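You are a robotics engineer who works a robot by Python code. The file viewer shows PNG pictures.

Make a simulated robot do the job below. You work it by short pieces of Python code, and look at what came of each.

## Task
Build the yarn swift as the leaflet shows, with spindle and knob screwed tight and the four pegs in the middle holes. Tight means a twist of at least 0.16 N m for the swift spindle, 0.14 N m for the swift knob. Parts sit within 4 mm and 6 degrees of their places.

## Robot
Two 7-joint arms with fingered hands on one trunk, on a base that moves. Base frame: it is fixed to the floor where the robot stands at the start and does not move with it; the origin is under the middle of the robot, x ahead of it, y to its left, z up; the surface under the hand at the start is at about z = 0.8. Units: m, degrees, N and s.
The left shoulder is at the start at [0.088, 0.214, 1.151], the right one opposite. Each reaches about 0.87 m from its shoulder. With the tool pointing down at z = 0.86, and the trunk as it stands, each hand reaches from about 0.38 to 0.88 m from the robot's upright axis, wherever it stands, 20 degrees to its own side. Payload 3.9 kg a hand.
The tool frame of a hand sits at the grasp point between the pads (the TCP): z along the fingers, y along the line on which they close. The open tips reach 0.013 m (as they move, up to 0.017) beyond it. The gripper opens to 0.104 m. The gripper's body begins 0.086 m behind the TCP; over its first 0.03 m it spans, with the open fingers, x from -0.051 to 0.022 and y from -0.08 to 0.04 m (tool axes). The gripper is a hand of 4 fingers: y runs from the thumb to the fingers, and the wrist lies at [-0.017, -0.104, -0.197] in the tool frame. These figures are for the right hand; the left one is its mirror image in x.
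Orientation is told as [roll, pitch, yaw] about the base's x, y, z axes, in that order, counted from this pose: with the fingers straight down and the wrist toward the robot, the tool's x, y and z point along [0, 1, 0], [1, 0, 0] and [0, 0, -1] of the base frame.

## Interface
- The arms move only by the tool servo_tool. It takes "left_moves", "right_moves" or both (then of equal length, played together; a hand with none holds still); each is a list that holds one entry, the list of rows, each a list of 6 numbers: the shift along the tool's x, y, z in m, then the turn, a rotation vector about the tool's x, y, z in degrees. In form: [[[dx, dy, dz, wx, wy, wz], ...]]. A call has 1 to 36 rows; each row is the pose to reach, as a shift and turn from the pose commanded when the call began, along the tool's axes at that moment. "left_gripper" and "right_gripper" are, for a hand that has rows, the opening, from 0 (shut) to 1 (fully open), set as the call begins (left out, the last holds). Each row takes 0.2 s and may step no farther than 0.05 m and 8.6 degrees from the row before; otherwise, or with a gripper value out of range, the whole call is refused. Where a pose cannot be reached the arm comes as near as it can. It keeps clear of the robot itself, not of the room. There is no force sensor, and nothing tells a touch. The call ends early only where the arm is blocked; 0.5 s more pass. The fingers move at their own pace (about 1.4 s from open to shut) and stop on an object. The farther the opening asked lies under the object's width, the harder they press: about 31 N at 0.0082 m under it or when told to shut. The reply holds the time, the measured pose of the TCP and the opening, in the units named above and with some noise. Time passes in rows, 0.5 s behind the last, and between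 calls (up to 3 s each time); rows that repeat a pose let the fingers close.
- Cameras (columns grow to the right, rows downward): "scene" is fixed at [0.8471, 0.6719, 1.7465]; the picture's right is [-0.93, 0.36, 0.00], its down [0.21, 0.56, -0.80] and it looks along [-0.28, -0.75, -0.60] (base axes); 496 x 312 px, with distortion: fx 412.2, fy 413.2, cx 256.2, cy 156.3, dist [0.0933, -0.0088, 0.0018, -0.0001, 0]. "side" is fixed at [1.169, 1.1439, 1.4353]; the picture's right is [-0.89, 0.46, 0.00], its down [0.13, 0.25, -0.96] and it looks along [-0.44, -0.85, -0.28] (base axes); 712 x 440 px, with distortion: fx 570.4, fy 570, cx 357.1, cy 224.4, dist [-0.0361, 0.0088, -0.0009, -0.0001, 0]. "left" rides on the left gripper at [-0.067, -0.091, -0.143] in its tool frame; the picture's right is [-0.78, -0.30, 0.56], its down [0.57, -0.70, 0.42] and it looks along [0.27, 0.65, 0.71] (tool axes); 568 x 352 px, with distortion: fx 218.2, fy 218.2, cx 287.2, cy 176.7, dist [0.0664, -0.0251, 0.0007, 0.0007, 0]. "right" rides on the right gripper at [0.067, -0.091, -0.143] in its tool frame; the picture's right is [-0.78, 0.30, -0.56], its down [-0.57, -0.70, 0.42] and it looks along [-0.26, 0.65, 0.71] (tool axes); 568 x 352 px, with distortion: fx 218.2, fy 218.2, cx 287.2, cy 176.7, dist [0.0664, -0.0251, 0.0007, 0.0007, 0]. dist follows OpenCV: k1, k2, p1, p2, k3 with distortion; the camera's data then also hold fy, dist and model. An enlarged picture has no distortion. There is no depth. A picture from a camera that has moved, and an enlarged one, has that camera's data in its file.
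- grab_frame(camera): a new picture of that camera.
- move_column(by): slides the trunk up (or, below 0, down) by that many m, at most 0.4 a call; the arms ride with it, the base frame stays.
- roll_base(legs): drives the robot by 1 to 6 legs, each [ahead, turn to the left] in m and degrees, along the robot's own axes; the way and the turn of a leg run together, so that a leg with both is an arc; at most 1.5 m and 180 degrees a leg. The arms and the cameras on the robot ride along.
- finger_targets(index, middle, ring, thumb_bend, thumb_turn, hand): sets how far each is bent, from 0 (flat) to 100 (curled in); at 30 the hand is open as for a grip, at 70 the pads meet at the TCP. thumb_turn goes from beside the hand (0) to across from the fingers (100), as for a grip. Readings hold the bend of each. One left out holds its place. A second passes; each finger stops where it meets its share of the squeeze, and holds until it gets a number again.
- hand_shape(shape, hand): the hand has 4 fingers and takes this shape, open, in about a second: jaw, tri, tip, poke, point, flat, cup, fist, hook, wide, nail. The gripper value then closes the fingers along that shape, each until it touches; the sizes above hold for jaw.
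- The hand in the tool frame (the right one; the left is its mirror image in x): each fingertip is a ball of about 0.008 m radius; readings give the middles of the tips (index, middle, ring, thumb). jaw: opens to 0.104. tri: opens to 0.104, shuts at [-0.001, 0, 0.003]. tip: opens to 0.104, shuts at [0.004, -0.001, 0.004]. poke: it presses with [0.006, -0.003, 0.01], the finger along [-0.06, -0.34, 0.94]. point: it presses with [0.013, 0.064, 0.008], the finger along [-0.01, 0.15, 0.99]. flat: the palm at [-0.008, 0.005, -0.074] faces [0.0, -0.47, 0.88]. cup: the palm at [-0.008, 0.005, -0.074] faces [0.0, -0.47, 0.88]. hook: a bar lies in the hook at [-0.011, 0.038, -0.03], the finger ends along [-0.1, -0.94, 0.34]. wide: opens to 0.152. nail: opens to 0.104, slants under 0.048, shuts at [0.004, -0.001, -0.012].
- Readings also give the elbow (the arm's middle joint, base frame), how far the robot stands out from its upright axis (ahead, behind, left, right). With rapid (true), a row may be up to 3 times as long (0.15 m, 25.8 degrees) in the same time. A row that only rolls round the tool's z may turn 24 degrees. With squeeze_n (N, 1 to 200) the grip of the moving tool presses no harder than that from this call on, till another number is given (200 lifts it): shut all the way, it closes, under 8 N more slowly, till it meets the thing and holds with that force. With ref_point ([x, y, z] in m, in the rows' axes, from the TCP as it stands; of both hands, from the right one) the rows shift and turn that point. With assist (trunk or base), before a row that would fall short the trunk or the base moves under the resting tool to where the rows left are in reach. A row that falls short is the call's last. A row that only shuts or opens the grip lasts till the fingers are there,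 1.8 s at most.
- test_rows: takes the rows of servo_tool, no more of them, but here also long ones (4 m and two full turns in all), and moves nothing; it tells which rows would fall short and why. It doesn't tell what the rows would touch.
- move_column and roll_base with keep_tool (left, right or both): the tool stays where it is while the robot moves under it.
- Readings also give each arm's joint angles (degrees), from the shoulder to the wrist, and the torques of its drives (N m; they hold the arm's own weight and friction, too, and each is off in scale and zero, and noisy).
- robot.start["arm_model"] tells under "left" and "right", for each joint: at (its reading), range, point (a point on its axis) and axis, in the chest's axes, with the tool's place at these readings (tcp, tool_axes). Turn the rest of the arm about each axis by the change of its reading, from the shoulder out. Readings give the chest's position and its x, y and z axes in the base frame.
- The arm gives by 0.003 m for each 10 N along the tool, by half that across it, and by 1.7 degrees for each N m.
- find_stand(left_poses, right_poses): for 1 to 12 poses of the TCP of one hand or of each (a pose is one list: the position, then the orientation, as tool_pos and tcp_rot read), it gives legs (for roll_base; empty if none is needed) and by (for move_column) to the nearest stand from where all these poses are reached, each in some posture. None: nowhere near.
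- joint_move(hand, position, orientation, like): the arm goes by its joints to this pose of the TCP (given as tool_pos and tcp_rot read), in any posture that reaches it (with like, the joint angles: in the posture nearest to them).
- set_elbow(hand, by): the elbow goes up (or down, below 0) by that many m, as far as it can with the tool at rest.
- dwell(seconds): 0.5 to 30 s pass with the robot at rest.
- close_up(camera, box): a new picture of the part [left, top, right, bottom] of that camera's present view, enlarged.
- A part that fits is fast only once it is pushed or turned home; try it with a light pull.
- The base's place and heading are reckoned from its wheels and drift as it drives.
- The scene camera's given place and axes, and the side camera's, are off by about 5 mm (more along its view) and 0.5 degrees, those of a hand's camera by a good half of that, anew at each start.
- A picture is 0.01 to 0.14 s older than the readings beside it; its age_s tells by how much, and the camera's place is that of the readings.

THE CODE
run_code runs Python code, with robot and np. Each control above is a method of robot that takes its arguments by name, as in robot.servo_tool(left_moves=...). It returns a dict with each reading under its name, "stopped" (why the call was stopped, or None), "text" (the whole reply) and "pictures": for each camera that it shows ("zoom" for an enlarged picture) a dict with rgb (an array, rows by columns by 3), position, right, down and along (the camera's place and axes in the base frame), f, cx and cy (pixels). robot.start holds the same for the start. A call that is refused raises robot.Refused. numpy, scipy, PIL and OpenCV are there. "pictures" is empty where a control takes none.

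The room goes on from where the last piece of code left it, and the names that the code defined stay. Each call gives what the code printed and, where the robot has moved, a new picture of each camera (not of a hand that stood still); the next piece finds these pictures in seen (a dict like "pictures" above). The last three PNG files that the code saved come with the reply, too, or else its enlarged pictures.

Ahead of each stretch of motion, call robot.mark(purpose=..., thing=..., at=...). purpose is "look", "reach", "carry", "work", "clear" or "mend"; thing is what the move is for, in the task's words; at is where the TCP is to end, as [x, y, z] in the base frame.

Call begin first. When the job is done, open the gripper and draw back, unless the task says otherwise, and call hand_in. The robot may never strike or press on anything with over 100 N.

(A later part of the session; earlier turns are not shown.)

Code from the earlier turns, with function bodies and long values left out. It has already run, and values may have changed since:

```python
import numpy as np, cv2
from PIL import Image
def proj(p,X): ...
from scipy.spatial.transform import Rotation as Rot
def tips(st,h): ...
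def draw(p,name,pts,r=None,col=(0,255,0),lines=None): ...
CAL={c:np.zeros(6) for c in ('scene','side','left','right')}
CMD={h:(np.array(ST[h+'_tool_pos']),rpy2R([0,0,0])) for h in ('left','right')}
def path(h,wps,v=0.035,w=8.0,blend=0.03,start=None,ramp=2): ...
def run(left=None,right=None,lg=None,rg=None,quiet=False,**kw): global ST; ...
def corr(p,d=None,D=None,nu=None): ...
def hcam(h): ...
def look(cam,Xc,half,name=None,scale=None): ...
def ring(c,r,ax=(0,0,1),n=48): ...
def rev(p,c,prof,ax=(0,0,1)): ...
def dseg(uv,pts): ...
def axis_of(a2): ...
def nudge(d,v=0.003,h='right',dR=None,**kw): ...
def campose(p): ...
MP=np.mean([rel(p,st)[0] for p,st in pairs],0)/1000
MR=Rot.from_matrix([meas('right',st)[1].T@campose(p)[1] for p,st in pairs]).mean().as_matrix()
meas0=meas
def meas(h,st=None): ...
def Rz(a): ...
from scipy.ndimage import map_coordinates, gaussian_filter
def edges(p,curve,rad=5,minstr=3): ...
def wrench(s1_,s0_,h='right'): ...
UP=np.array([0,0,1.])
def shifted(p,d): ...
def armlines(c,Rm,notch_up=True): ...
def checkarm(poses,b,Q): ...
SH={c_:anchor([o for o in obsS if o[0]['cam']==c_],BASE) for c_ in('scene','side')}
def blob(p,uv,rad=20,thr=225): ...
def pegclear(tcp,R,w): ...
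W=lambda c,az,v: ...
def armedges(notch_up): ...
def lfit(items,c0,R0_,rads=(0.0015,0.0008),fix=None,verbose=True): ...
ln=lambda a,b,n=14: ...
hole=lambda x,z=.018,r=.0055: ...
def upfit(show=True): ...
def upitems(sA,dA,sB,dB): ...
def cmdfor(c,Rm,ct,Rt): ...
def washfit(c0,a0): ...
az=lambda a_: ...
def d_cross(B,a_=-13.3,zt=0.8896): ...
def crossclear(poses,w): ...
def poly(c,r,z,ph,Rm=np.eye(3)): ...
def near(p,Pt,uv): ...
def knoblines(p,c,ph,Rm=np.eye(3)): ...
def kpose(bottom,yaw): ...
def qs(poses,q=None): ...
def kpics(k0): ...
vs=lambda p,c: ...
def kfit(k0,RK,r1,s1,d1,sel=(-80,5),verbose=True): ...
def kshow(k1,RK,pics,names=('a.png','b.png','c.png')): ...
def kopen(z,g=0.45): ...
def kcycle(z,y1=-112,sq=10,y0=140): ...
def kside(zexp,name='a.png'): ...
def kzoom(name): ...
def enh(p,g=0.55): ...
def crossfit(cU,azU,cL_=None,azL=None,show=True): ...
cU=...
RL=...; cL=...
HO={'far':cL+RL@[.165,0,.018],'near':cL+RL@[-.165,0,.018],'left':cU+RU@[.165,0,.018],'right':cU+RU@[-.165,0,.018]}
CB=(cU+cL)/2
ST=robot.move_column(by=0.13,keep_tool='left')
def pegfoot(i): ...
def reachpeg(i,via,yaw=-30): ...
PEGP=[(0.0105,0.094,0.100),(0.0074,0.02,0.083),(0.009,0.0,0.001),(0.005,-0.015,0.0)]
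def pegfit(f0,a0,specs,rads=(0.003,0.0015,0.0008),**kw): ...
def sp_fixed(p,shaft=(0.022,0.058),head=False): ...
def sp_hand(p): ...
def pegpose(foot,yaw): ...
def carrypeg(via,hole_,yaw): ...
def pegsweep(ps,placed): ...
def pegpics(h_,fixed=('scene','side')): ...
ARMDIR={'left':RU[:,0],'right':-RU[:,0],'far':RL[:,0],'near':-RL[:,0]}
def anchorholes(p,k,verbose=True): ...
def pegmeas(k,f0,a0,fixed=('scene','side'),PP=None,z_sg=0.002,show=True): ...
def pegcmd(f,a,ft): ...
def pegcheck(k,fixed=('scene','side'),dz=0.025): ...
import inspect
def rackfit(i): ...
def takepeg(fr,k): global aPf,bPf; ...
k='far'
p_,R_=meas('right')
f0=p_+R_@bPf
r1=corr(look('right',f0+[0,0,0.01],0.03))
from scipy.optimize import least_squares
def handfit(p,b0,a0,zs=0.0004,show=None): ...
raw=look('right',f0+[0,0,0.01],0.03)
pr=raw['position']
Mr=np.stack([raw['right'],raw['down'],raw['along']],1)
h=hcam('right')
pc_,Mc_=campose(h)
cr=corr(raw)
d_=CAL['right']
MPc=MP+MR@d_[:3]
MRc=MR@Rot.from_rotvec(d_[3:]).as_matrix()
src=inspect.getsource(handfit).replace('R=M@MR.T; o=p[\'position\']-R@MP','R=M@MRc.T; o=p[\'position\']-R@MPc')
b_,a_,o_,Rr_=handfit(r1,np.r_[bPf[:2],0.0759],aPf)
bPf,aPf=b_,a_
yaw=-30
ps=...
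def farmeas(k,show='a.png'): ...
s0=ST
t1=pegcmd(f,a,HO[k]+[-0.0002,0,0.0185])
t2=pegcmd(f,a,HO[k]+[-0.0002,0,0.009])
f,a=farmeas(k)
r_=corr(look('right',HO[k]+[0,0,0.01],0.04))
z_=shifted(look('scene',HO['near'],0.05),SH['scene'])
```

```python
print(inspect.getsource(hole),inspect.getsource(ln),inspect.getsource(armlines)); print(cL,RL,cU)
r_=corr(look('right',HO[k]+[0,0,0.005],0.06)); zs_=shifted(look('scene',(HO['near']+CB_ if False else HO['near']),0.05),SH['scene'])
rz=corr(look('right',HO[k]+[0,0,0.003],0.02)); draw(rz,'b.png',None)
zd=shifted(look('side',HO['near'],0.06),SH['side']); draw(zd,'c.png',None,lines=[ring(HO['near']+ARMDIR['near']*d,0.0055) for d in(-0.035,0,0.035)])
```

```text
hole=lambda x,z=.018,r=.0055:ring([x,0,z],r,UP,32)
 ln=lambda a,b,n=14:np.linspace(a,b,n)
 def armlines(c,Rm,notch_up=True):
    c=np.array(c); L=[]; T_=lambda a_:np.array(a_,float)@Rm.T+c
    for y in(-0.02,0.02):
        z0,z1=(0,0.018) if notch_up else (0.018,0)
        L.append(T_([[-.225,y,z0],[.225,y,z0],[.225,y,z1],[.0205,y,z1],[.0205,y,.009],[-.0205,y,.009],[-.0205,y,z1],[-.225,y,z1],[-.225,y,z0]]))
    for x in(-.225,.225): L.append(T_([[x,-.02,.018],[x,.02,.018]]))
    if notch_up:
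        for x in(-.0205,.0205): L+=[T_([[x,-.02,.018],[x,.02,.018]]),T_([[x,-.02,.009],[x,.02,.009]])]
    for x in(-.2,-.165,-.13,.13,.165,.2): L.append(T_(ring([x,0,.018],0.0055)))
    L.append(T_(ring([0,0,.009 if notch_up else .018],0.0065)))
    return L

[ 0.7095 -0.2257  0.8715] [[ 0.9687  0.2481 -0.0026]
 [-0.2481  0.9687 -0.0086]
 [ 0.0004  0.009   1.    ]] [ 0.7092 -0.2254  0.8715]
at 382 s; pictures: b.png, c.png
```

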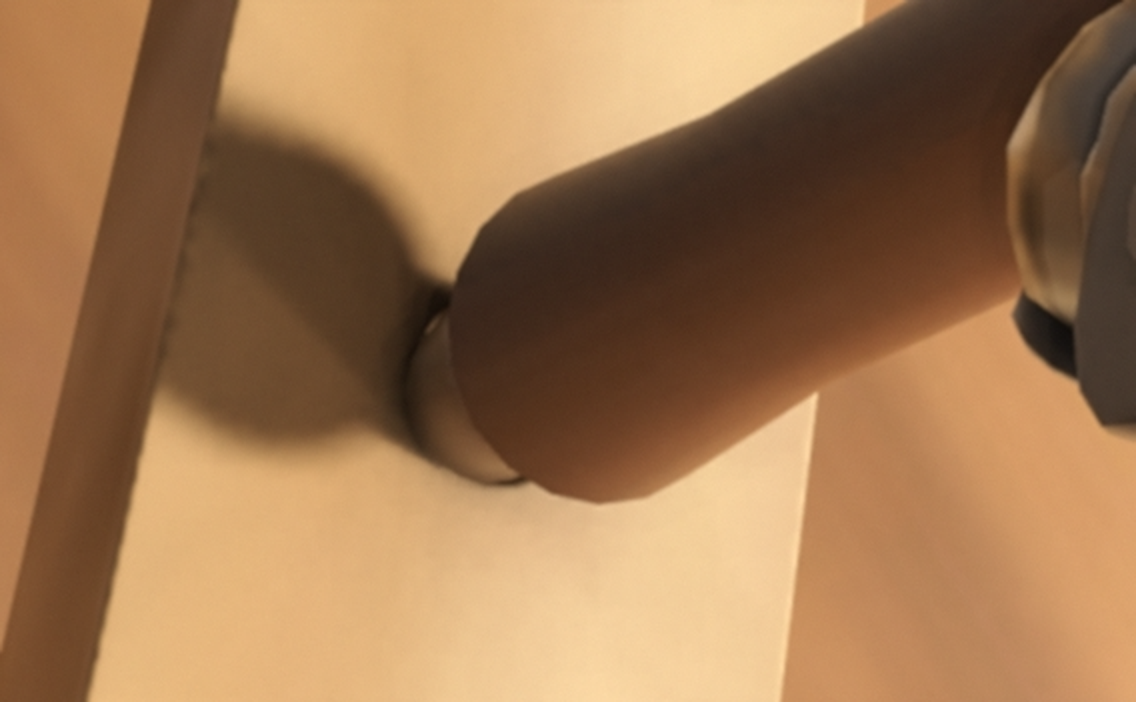

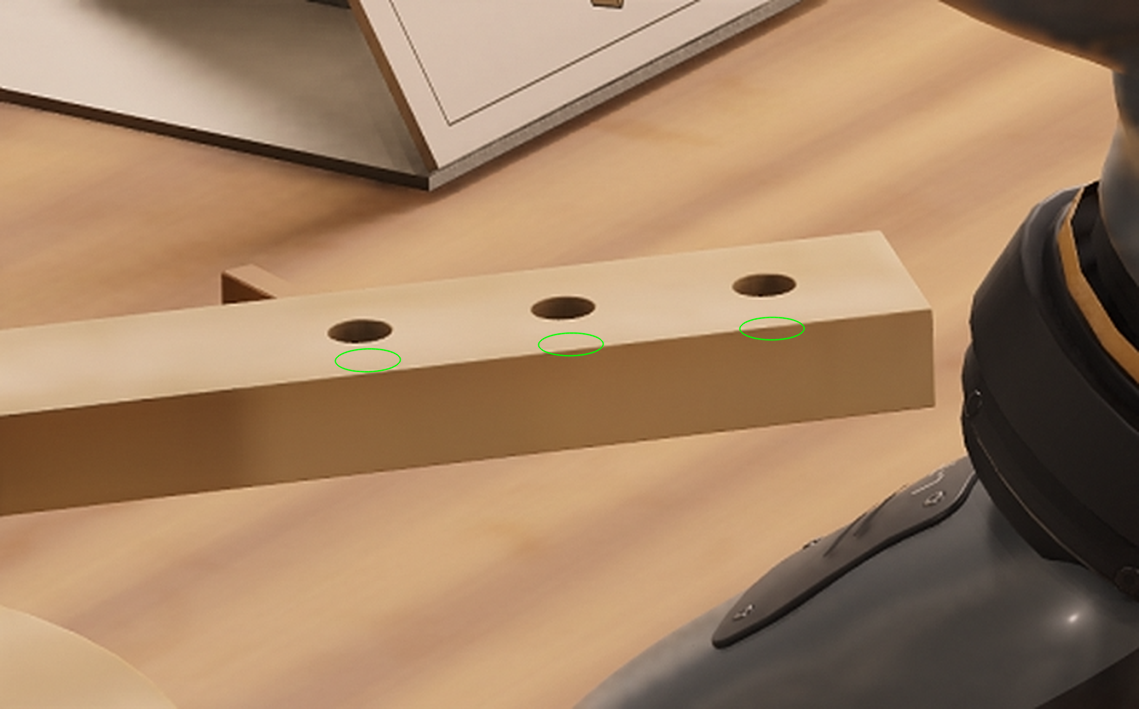

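```python
Rg=Rot.from_rotvec(np.radians(2.2)*np.cross(UP,ARMDIR['far'])).as_matrix()@RL
print(ARMDIR['far'], Rg[:,0])
cg=cL+ARMDIR['far']*0.0005+[0,0,0.0004]
it=[(zs_,hole(x)) for x in(-.2,-.165,-.13)]+[(zd,hole(x)) for x in(-.2,-.165,-.13)]
cN,RN=lfit(it,cg,Rg,(0.003,0.0015,0.0008),fix=[.002,.002,.002,.003,.05,.05])
hf=cN+RN@[.165,0,.018]; print('far hole now',((hf-HO['far'])*1000).round(2),'near',((cN+RN@[-.165,0,.018]-HO['near'])*1000).round(2))
def anchor2(p,c,R,xs=(.13,.2)):
    cs=[c+R@[x,0,.018] for x in xs]; d=np.mean(cs,0)-p['position']; d/=np.linalg.norm(d); e1=np.cross(d,UP); e1/=np.linalg.norm(e1); e2=np.cross(d,e1); q=dict(p); n=R[:,2]
    for rad in(0.003,0.0015,0.0008):
        ob=[(c_,edges(q,ring(c_,0.0055,n,32),rad*q['f']/((c_-q['position'])@q['along']),4)) for c_ in cs]; ob=[o for o in ob if len(o[1])>12]
        def res(x):
            t=dict(q); t['position']=q['position']+x[0]*e1+x[1]*e2+x[2]*d
            return np.r_[np.concatenate([dseg(proj(t,ring(c_,0.0055,n,96)),E) for c_,E in ob])/1.5,x[2]/0.0005]
        s=least_squares(res,[0,0,0],x_scale=.001,loss='cauchy',f_scale=1.5); q['position']=q['position']+s.x[0]*e1+s.x[1]*e2+s.x[2]*d
    print('anchor mm',((q['position']-p['position'])*1000).round(2),'holes',len(ob),'med %.2f'%np.median(np.abs(s.fun))); return q
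q=anchor2(r_,cN,RN); b,a,o,R=handfit(q,bPf,aPf); f=o+R@b; ax=R@a
print('tip-hole in arm axes',(RN.T@(f-ax*0.016-hf)*1000).round(2),'axis in arm axes',(RN.T@ax).round(3),'foot in tool',b,'was',bPf)
draw(q,'a.png',None,lines=rev(q,f,PEGP,ax)+[ring(cN+RN@[x,0,.018],0.0055,RN[:,2]) for x in(.13,.165,.2)])
q2=dict(rz); q2['position']=q['position']; draw(q2,'b.png',None,lines=[ring(hf,0.0055,RN[:,2])])
```

```text
[ 0.9687 -0.2481  0.0004] [ 0.968  -0.2479 -0.038 ]
c-BASE mm [ 3.39 11.15 46.45] z 0.872 rpy [  0.46   2.07 -14.12] med res 0.12 sd [0.16 0.46 0.31] [0.15 0.11 0.16]
far hole now [ 1.15  0.64 -5.57] near [ 1.01 -0.76  6.45]
anchor mm [ 0.98 -0.34 -1.57] holes 2 med 0.70
tool foot [-0.0007 -0.0024  0.0759] axis [-0.0158  0.0169 -0.9997] grip [-0.0019 -0.0012] rms 0.36
tip-hole in arm axes [ 0.2   0.11 -2.36] axis in arm axes [-0.05  -0.001  0.999] foot in tool [-0.0007 -0.0024  0.0759] was [-0.0016 -0.0032  0.0759]
at 382 s; pictures: a.png, b.png
```

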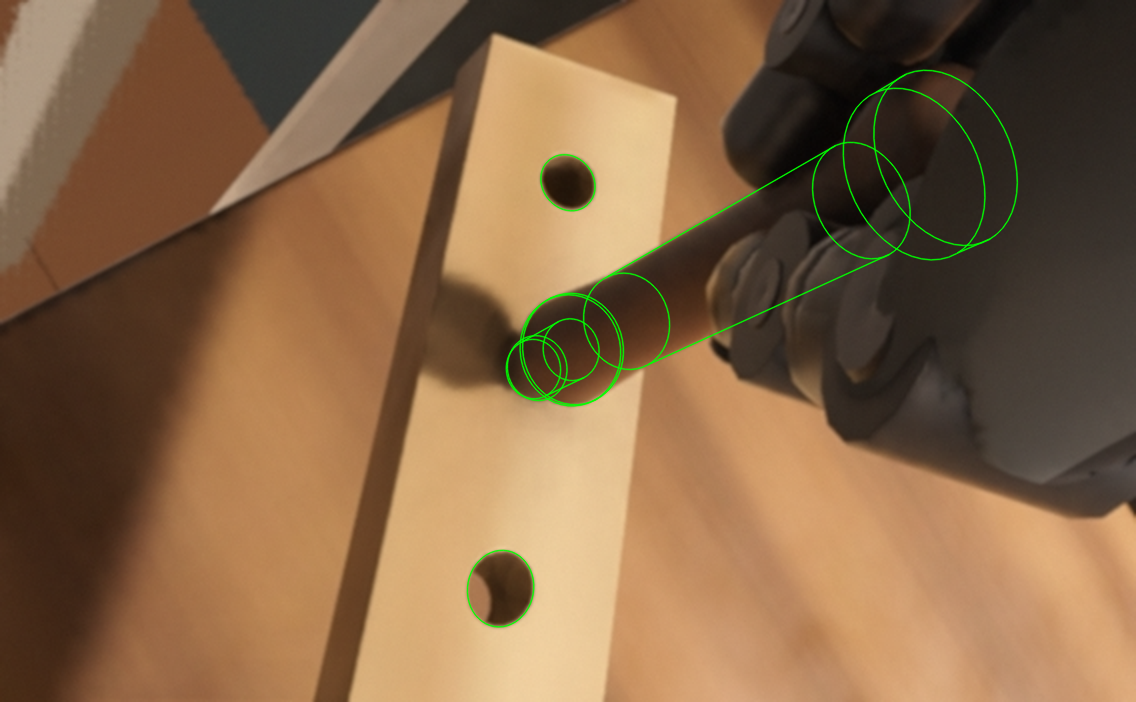

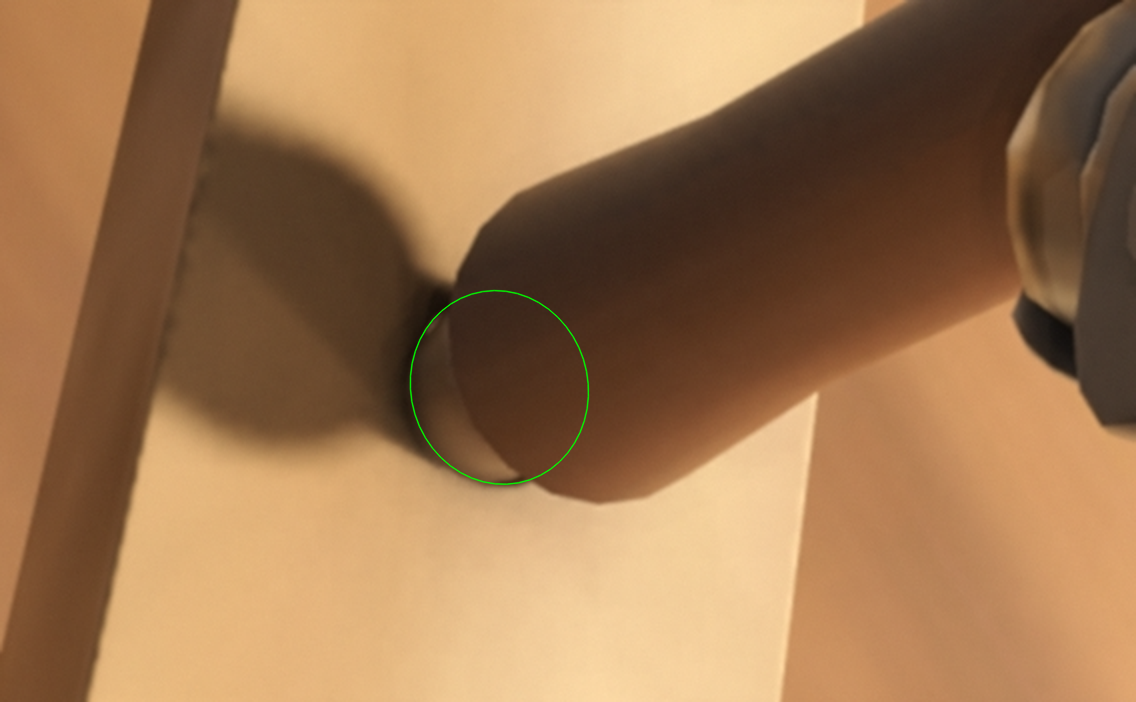

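```python
robot.mark(purpose='mend',thing='peg',at=list(CMD['right'][0]+ARMDIR['far']*0.0016+[0,0,0.001]))
nudge(ARMDIR['far']*0.0016+np.array([0,0.0003,0.001]),v=0.001)
def farstate(show=True,guess=(0,2.2)):
    r_=corr(look('right',HO['far']+[0,0,0.005],0.06)); zs_=shifted(look('scene',HO['near'],0.05),SH['scene']); zd=shifted(look('side',HO['near'],0.06),SH['side'])
    it=[(zs_,hole(x)) for x in(-.2,-.165,-.13)]+[(zd,hole(x)) for x in(-.2,-.165,-.13)]
    # coarse search of the tilt
    best=None
    for t in np.arange(-0.4,4,0.2):
        Rg=Rot.from_rotvec(np.radians(t)*np.cross(UP,ARMDIR['far'])).as_matrix()@RL; cg=cL+ARMDIR['far']*0.0002*t+[0,0,0.0002*t]
        uv=proj(zs_,np.array([cg+Rg@[x,0,.018] for x in(-.2,-.165,-.13)]))/zs_['scale']; g=gaussian_filter(zs_['rgb'].mean(2),5)
        v=sum(g[int(round(v_)),int(round(u_))] for u_,v_ in uv)
        if best is None or v<best[0]: best=(v,t,cg,Rg)
    cN,RN=lfit(it,best[2],best[3],(0.003,0.0015,0.0008),fix=[.002,.002,.002,.003,.05,.05])
    hf=cN+RN@[.165,0,.018]; print('far hole now',((hf-HO['far'])*1000).round(2))
    q=anchor2(r_,cN,RN); b,a,o,R=handfit(q,bPf,aPf); f=o+R@b; ax=R@a
    print('tip-hole in arm axes',(RN.T@(f-ax*0.016-hf)*1000).round(2),'foot',(RN.T@(f-hf)*1000).round(2),'axis in arm axes',(RN.T@ax).round(3),'foot in tool',b,'was',bPf)
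    draw(q,'a.png',None,lines=[ring(cN+RN@[x,0,.018],0.0055,RN[:,2]) for x in(.13,.2)])
    rz=corr(look('right',HO['far']+[0,0,0.003],0.02)); draw(rz,'b.png',None)
    draw(zd,'c.png',None,lines=[ring(HO['near']+ARMDIR['near']*d,0.0055) for d in(-0.035,0,0.035)])
    return f,ax,cN,RN
f,a,cN,RN=farstate()
```

```text
right t=382.2 pos [ 0.8714 -0.2654  0.9745] rot [-0.3, -1.5, -30.3] dev mm [-0.2 -1.5 -1.4] deg [ 0.24  0.08 -0.26] w 0.0048 
   q [33.8, 12.5, -32.2, 55.8, 0.4, -50.2, 48.7] tau [15.66, 1.33, 3.54, 6.84, -1.16, 0.56, -0.01] elbow [0.4272, -0.1894, 1.229] chest z 1.4516 stopped None
c-BASE mm [ 4.98 16.33 54.75] z 0.8803 rpy [-10.86  -0.46  -7.17] med res 0.50 sd [0.17 0.73 0.5 ] [0.17 0.17 0.25]
far hole now [ 6.23 29.14  9.68]
Traceback (most recent call last):
  File "code198", line 21, in <module>
    f,a,cN,RN=farstate()
              ~~~~~~~~^^
  File "code198", line 15, in farstate
    q=anchor2(r_,cN,RN); b,a,o,R=handfit(q,bPf,aPf); f=o+R@b; ax=R@a
  File "code197", line 14, in anchor2
    s=least_squares(res,[0,0,0],x_scale=.001,loss='cauchy',f_scale=1.5); q['position']=q['position']+s.x[0]*e1+s.x[1]*e2+s.x[2]*d
  File "code197", line 13, in res
    return np.r_[np.concatenate([dseg(proj(t,ring(c_,0.0055,n,96)),E) for c_,E in ob])/1.5,x[2]/0.0005]
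                 ~~~~~~~~~~~~~~^^^^^^^^^^^^^^^^^^^^^^^^^^^^^^^^^^^^^^^^^^^^^^^^^^^^^^^
ValueError: need at least one array to concatenate
at 384 s; pictures: scene, right, side, 912_zoom.png, 913_zoom.png, 914_zoom.png
```

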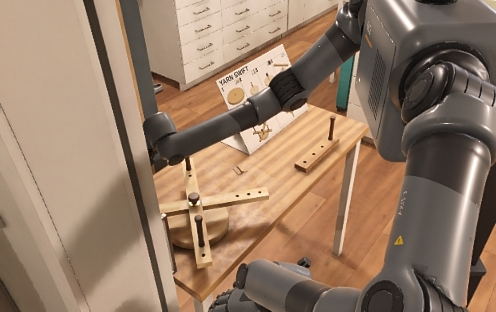

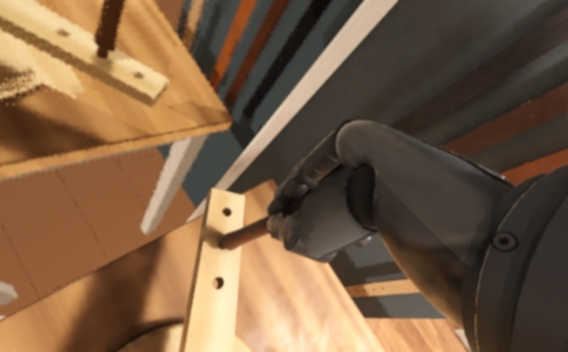

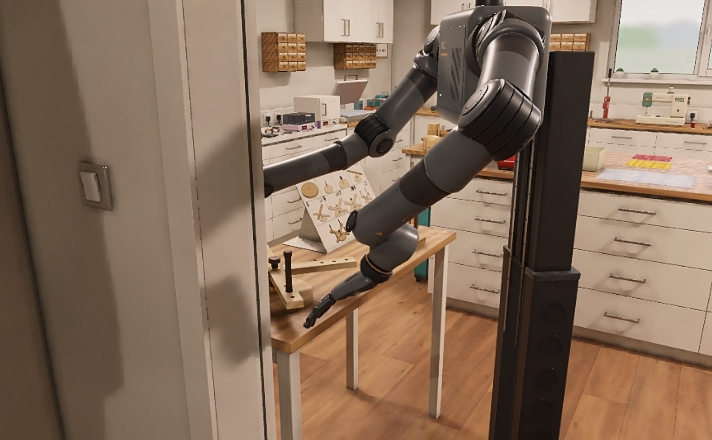

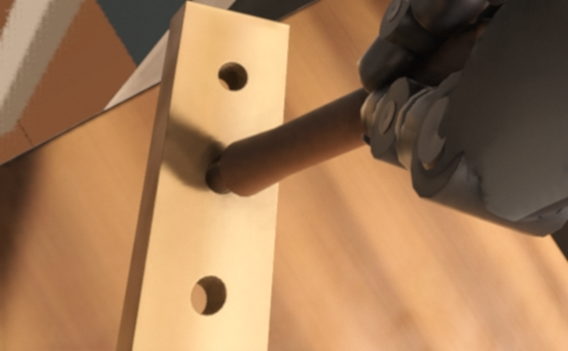

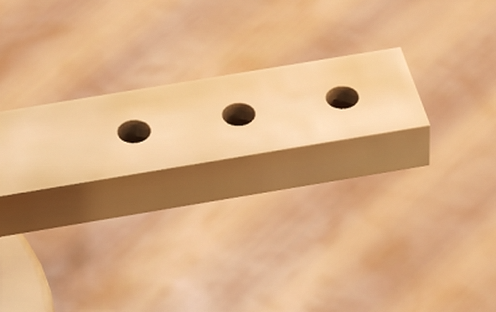

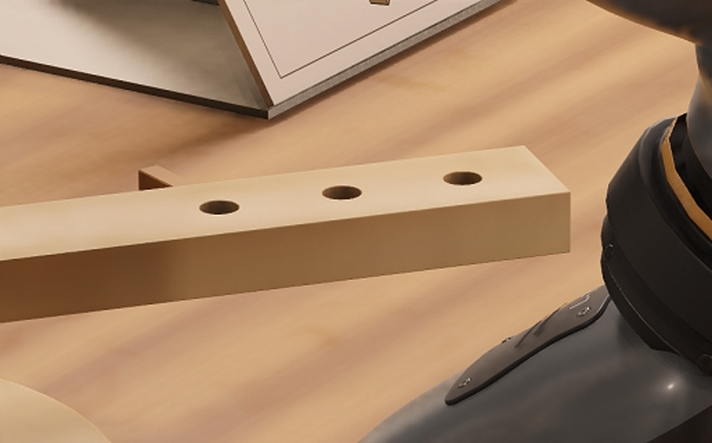

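```python
print(ST['right_fingertips'],ST['right_bend'],ST['right_grip_width'])
g=robot.grab_frame(camera='right'); print({k_:v for k_,v in g.items() if k_ not in('pictures',)})
r_=corr(look('right',HO['far']+[0,0.01,0.045],0.05)); draw(r_,'a.png',None)
rz=corr(look('right',HO['far']+[0.005,0.02,0.003],0.025)); draw(rz,'b.png',None)
zs_=shifted(look('scene',CB+[0,0,0.0] if len(CB)==3 else np.r_[CB,0.9],0.2),SH['scene']); draw(zs_,'c.png',None)
```

```text
[[0.007, 0.0067, 0.0046], [-0.0101, 0.0076, 0.0041], [-0.0306, -0.0038, -0.0642], [0.0004, -0.0132, 0.0018]] [70.0, 70.0, 100.0, 66.0, 100.0] 0.0048
{'stopped': None, 'text': 'taken', 'taken': ''}
at 384 s; pictures: a.png, b.png, c.png
```

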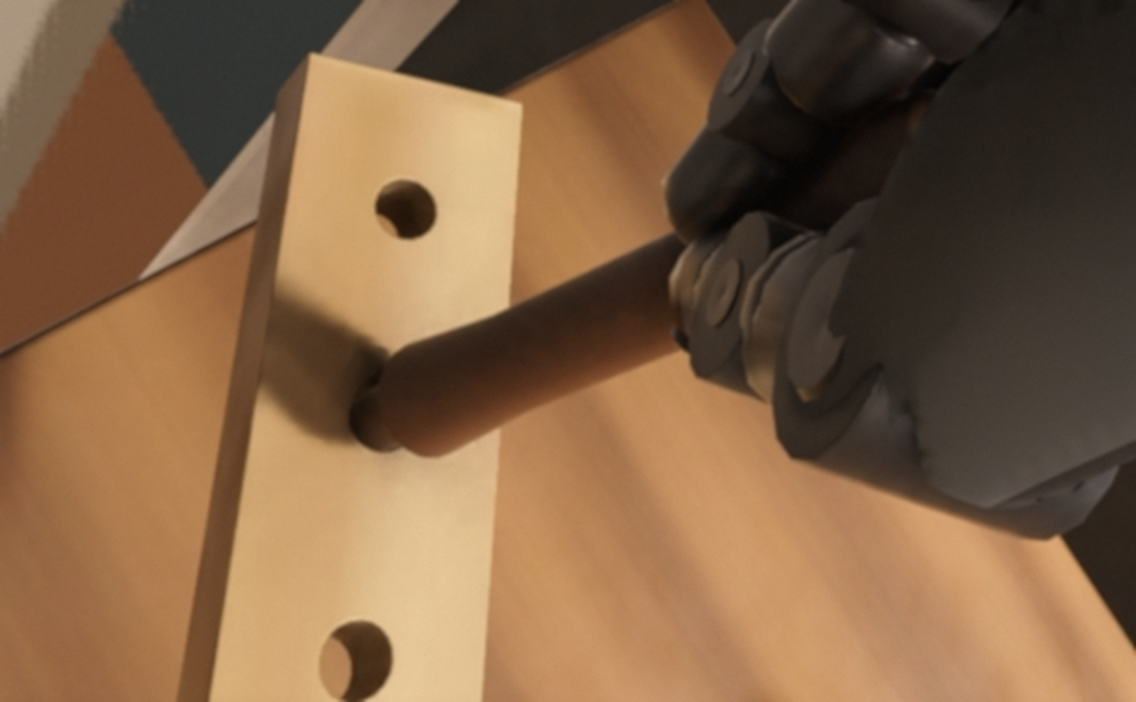

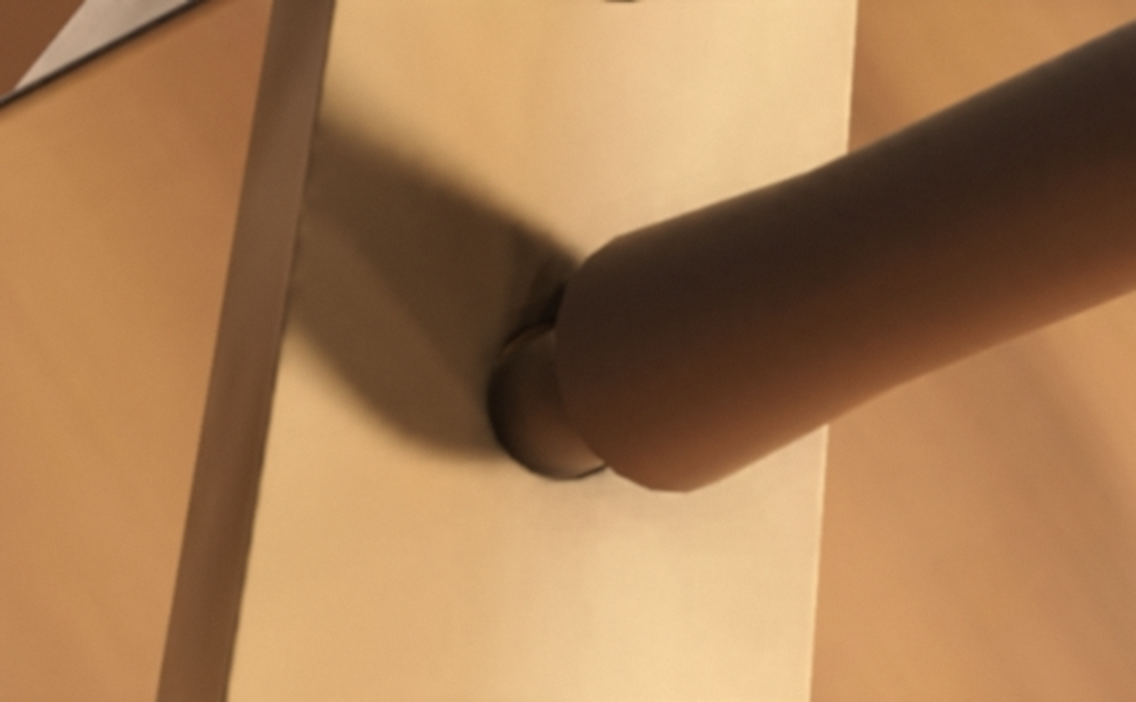

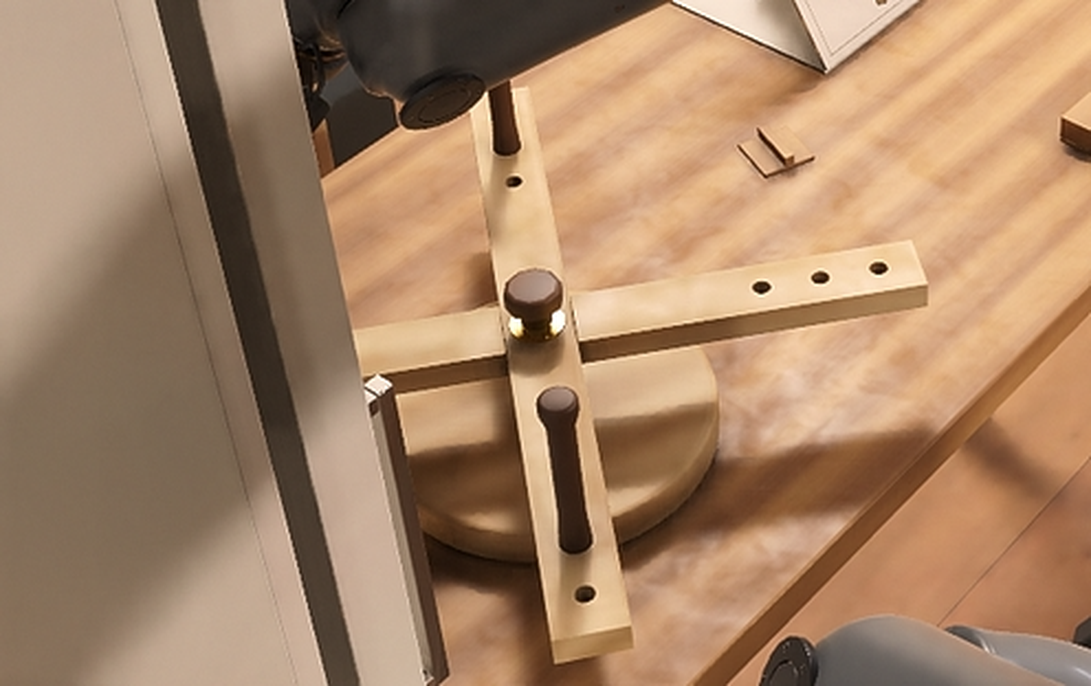

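```python
r=robot.test_rows(right_moves=[[[0,0,0,0,0,0]]]); print(r['text']); print({k_:v for k_,v in r.items() if k_ not in('pictures','text')})
print(tips(ST,'right'))
zs_=shifted(look('scene',HO['near']+[0,-0.02,0],0.06),SH['scene']); zd=shifted(look('side',HO['near']+[0,-0.02,0],0.07),SH['side'])
def crosssearch(zs_,spins=np.arange(-3,14,0.25),tilts=np.arange(-0.5,3.6,0.25),zd=None):
    best=None; G=[(p,gaussian_filter(p['rgb'].mean(2),4)) for p in (zs_,zd) if p is not None]
    for sp in spins:
        R0=Rz(sp)@RL if Rz(0).shape==(3,3) else None
        for t in tilts:
            Rg=Rot.from_rotvec(np.radians(t)*np.cross(UP,R0[:,0])).as_matrix()@R0; cg=cL+R0[:,0]*0.0002*t+[0,0,0.0002*t]; v=0
            for p,g in G:
                uv=proj(p,np.array([cg+Rg@[x,0,.018] for x in(-.2,-.165,-.13)]))/p['scale']
                v+=map_coordinates(g,[uv[:,1],uv[:,0]],order=1,mode='constant',cval=255).sum()
            if best is None or v<best[0]: best=(v,sp,t,cg,Rg)
    print('spin,tilt',best[1:3]); return best[3:]
cg,Rg=crosssearch(zs_,zd=zd)
it=[(p,hole(x)) for x in(-.2,-.165,-.13) for p in(zs_,zd)]
cN,RN=lfit(it,cg,Rg,(0.002,0.0015,0.0008),fix=[.0005,.0005,.0005,.01,.05,.05])
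hf=cN+RN@[.165,0,.018]; print('far hole now',hf,((hf-HO['far'])*1000).round(2))
for p,n in zip((zs_,zd),('b.png','c.png')): draw(p,n,None,lines=armlines(cN,RN))
r_=corr(look('right',hf+[0,0,0.015],0.06)); q=anchor2(r_,cN,RN); draw(q,'a.png',None,lines=armlines(cN,RN))
```

```text
every row is in reach
right fingertips at the last pose, as now bent (base frame): [[0.881, -0.262, 0.972], [0.87, -0.276, 0.973], [0.852, -0.287, 1.04], [0.867, -0.261, 0.975]]
{'stopped': None, 'every row is in reach': '', 'right fingertips at the last pose, as now bent (base frame)': [[0.881, -0.262, 0.972], [0.87, -0.276, 0.973], [0.852, -0.287, 1.04], [0.867, -0.261, 0.975]]}
[[ 0.8806 -0.2623  0.97  ]
 [ 0.8727 -0.2775  0.9707]
 [ 0.8512 -0.2883  1.0387]
 [ 0.86   -0.2579  0.9724]]
spin,tilt (np.float64(5.75), np.float64(0.25))
c-BASE mm [ 2.76 11.85 45.96] z 0.8715 rpy [ 0.94 -0.05 -7.75] med res 0.15 sd [0.08 0.34 0.24] [0.31 0.09 0.12]
far hole now [ 0.8727 -0.2475  0.8896] [ 3.45 19.32  0.05]
anchor mm [ 1.4   0.17 -0.57] holes 2 med 0.59
at 384 s; pictures: scene, side, b.png, c.png, a.png
```

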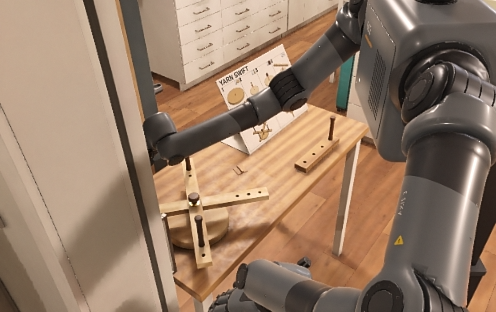

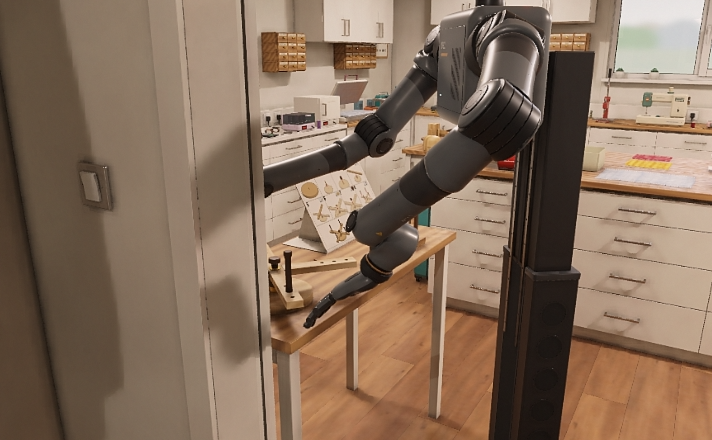

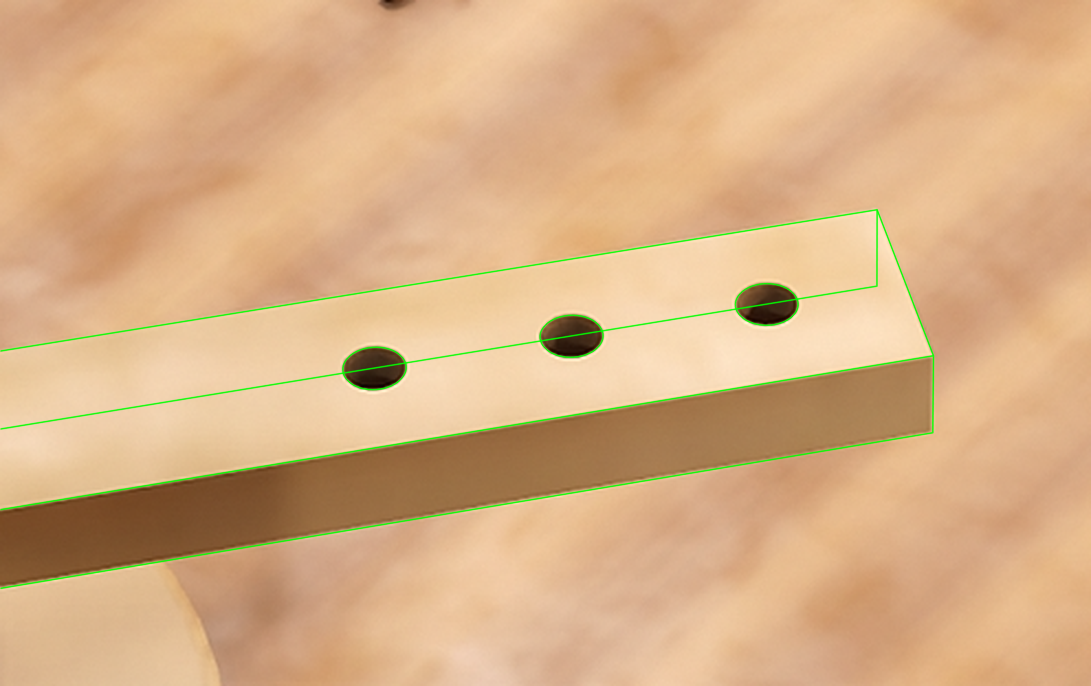

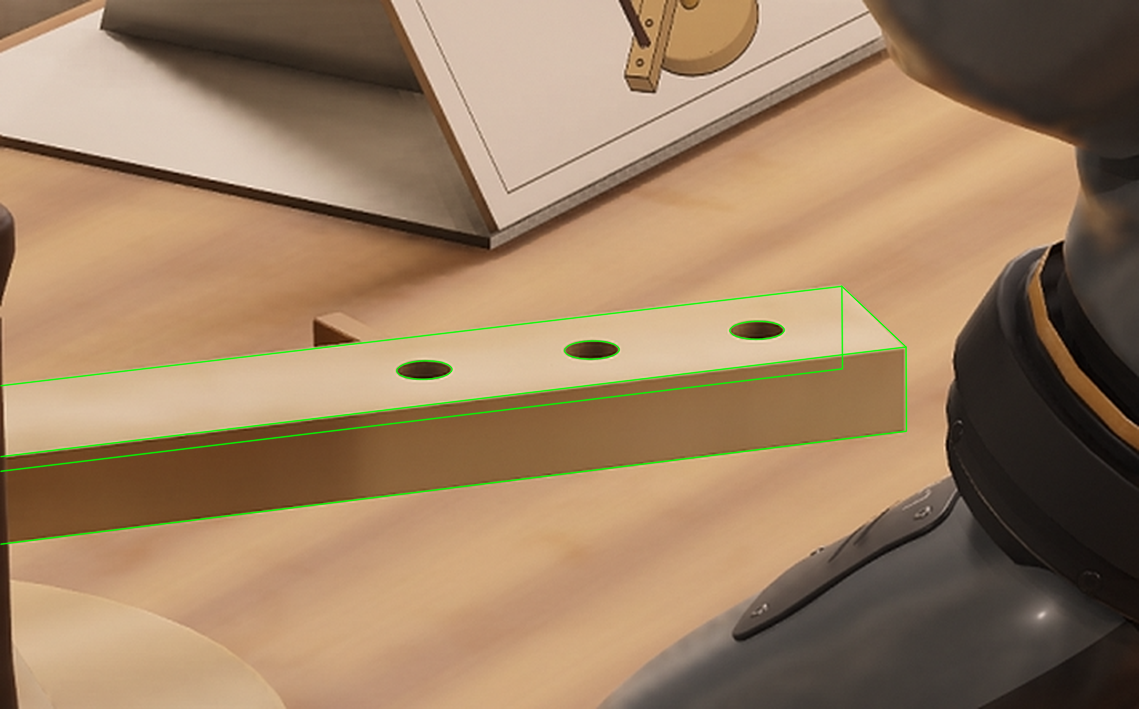

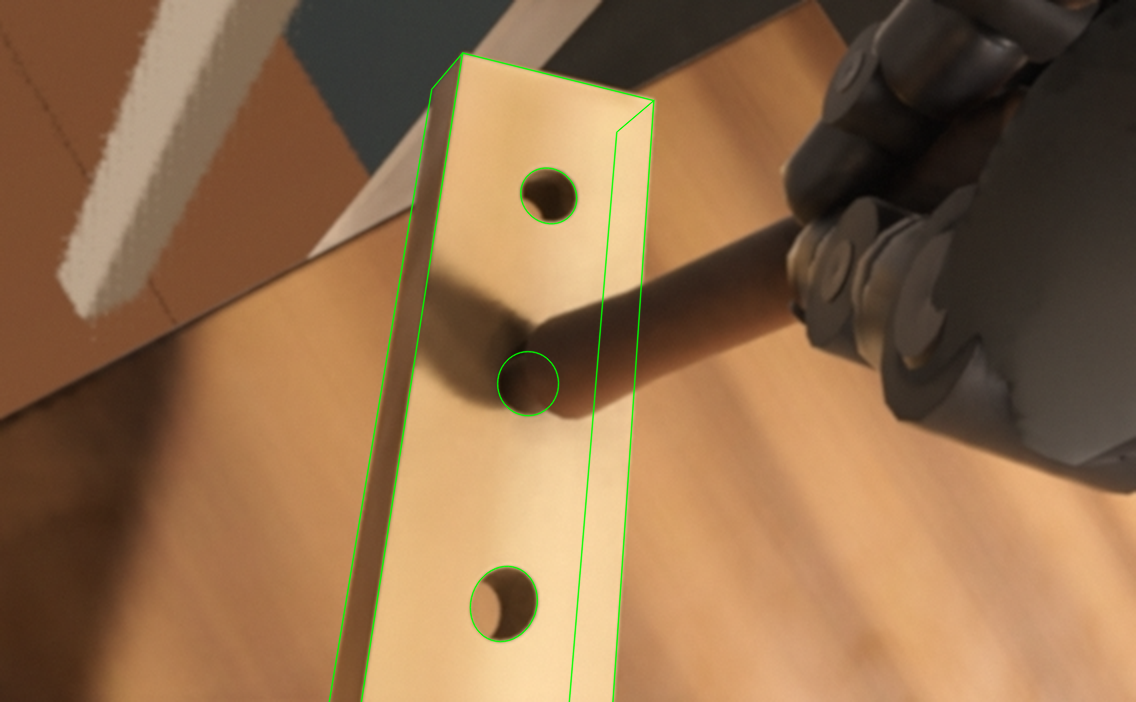

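```python
gl=hcam('left'); Image.fromarray(gl['rgb']).resize((1136,704)).save('c.png')
print(gl['position'],proj(corr(gl),hf+[0,0,0.05]))
try:
    l_=corr(look('left',hf+[0,-0.01,0.06],0.08)); draw(l_,'b.png',None,lines=armlines(cN,RN))
except Exception as e: print(e)
r_=corr(look('right',hf+[0,-0.005,0.035],0.05)); r_['position']=q['position']; 
for a0 in ([0,-0.2],[-0.05,-0.25]):
    a0=axis_of(a0); f0=hf+a0*0.013
    f,a,ob=pegfit(f0,a0,[(r_,'sil',0.0074,(0.022,0.048),-1),(r_,'sil',0.0074,(0.022,0.048),1),(r_,'ring',0.009,0.0003,(30,100)),(r_,'ring',0.009,0.0003,(-100,-30))],rads=(0.004,0.002,0.001,0.0008),tilt_sg=0.2,z_sg=0.003)
    print('axis at arm top - hole',(f-a*((f[2]-hf[2])/a[2])-hf)*1000)
draw(r_,'a.png',None,lines=rev(r_,f,PEGP,a))
```

```text
[0.5794 0.2073 1.0493] [[259.8685 -72.5502]]
-37 is not a number from 0 to 352
fit [ 0.8737 -0.2518  0.8973] axis [ 0.0122 -0.2141  0.9767] tilt 12.4 dr -0.00 rms 0.40 sd mm [0.41 0.74 1.74] deg [0.9 2.3]
fit [ 0.874  -0.2523  0.8959] axis [ 0.0071 -0.2022  0.9793] tilt 11.7 dr -0.00 rms 0.34 sd mm [0.39 0.7  1.65] deg [0.9 2.2]
fit [ 0.874  -0.2525  0.8956] axis [ 0.0035 -0.1932  0.9811] tilt 11.1 dr -0.00 rms 0.34 sd mm [0.38 0.69 1.65] deg [0.9 2.2]
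fit [ 0.874  -0.2525  0.8955] axis [ 0.0053 -0.1978  0.9802] tilt 11.4 dr -0.00 rms 0.33 sd mm [0.39 0.69 1.64] deg [0.9 2.3]
axis at arm top - hole [ 1.314  -3.7991  0.    ]
fit [ 0.8735 -0.2516  0.8983] axis [ 0.0041 -0.1968  0.9804] tilt 11.4 dr -0.00 rms 0.45 sd mm [0.41 0.74 1.74] deg [1.2 2.9]
fit [ 0.8739 -0.2522  0.8963] axis [ 0.0069 -0.2015  0.9795] tilt 11.6 dr -0.00 rms 0.36 sd mm [0.39 0.7  1.66] deg [0.9 2.3]
fit [ 0.874  -0.2524  0.8958] axis [ 0.0054 -0.1987  0.98  ] tilt 11.5 dr -0.00 rms 0.33 sd mm [0.39 0.69 1.64] deg [0.9 2.3]
fit [ 0.874  -0.2525  0.8955] axis [ 0.006  -0.2005  0.9797] tilt 11.6 dr -0.00 rms 0.32 sd mm [0.38 0.69 1.64] deg [0.9 2.3]
axis at arm top - hole [ 1.3115 -3.7668  0.    ]
at 384 s; pictures: c.png, a.png
```

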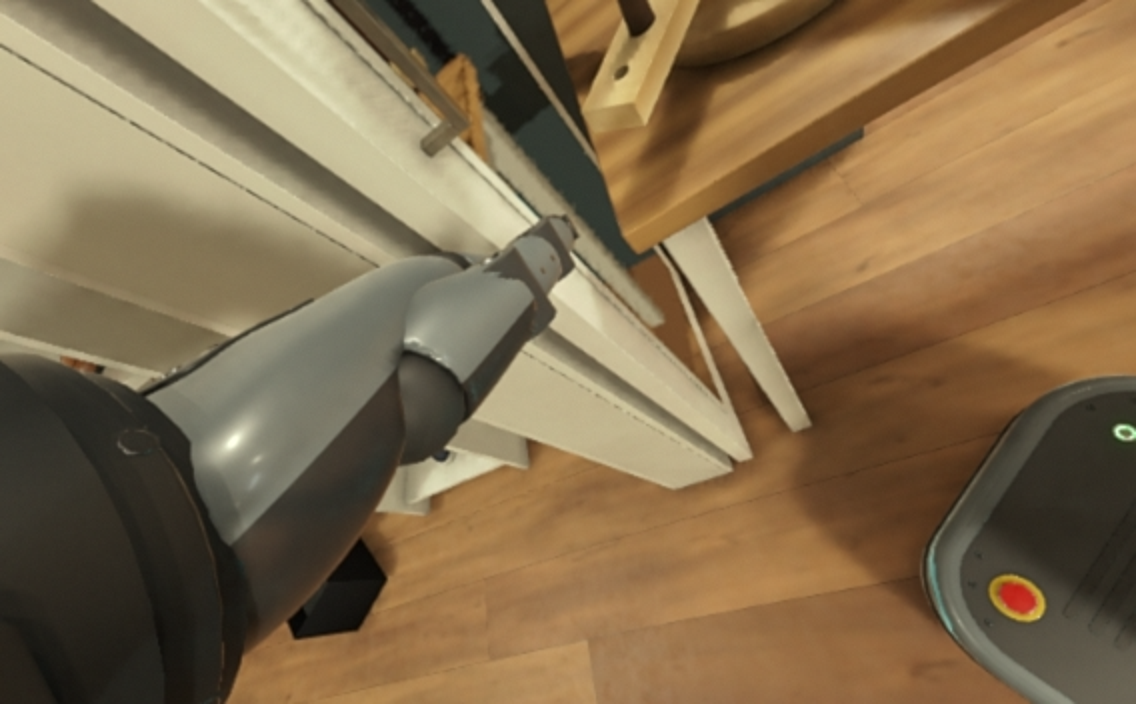

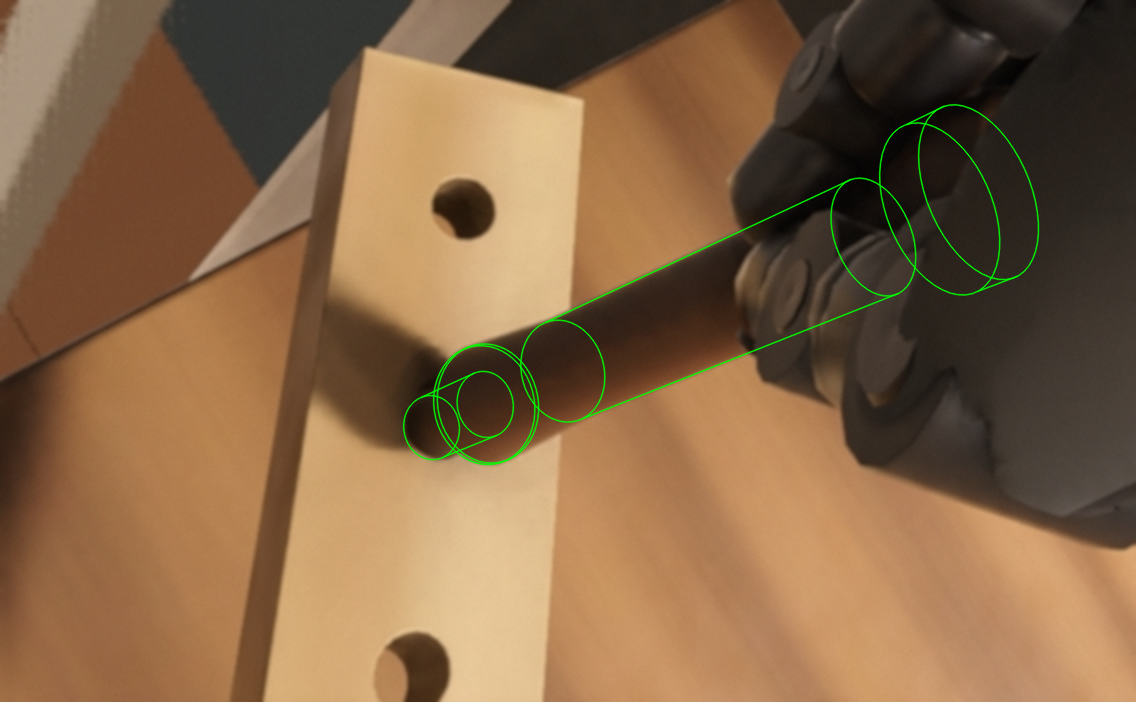

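```python
p_,R_=meas('right')
r2=corr(look('right',f+a*0.085,0.032)); r2['position']=q['position']
im=(np.clip((r2['rgb']/255.)*2.2,0,1)**0.7*255).astype('uint8'); r3=dict(r2); r3['rgb']=im; draw(r3,'a.png',None)
T=np.array(r['right fingertips at the last pose, as now bent (base frame)'])
Tt=(T-CMD['right'][0])@CMD['right'][1]; print(Tt)
M=np.stack([r2['right'],r2['down'],r2['along']],1); Rt=M@MRc.T; o=r2['position']-Rt@MPc
draw(r3,'b.png',o+Tt@Rt.T,r=0.008,lines=rev(r2,f,PEGP,a))
im=(np.clip((r1['rgb']/255.)*2.2,0,1)**0.7*255).astype('uint8')
print('peg in tool: foot',Rt.T@(f-o),'axis',Rt.T@a)
```

```text
[[ 0.0064  0.0071  0.0041]
 [-0.0112  0.0046  0.0032]
 [-0.0302 -0.0035 -0.0639]
 [ 0.0002 -0.0054  0.0008]]
peg in tool: foot [ 0.0122 -0.0078  0.0779] axis [-0.1739  0.1315 -0.976 ]
at 384 s; pictures: a.png, b.png
```

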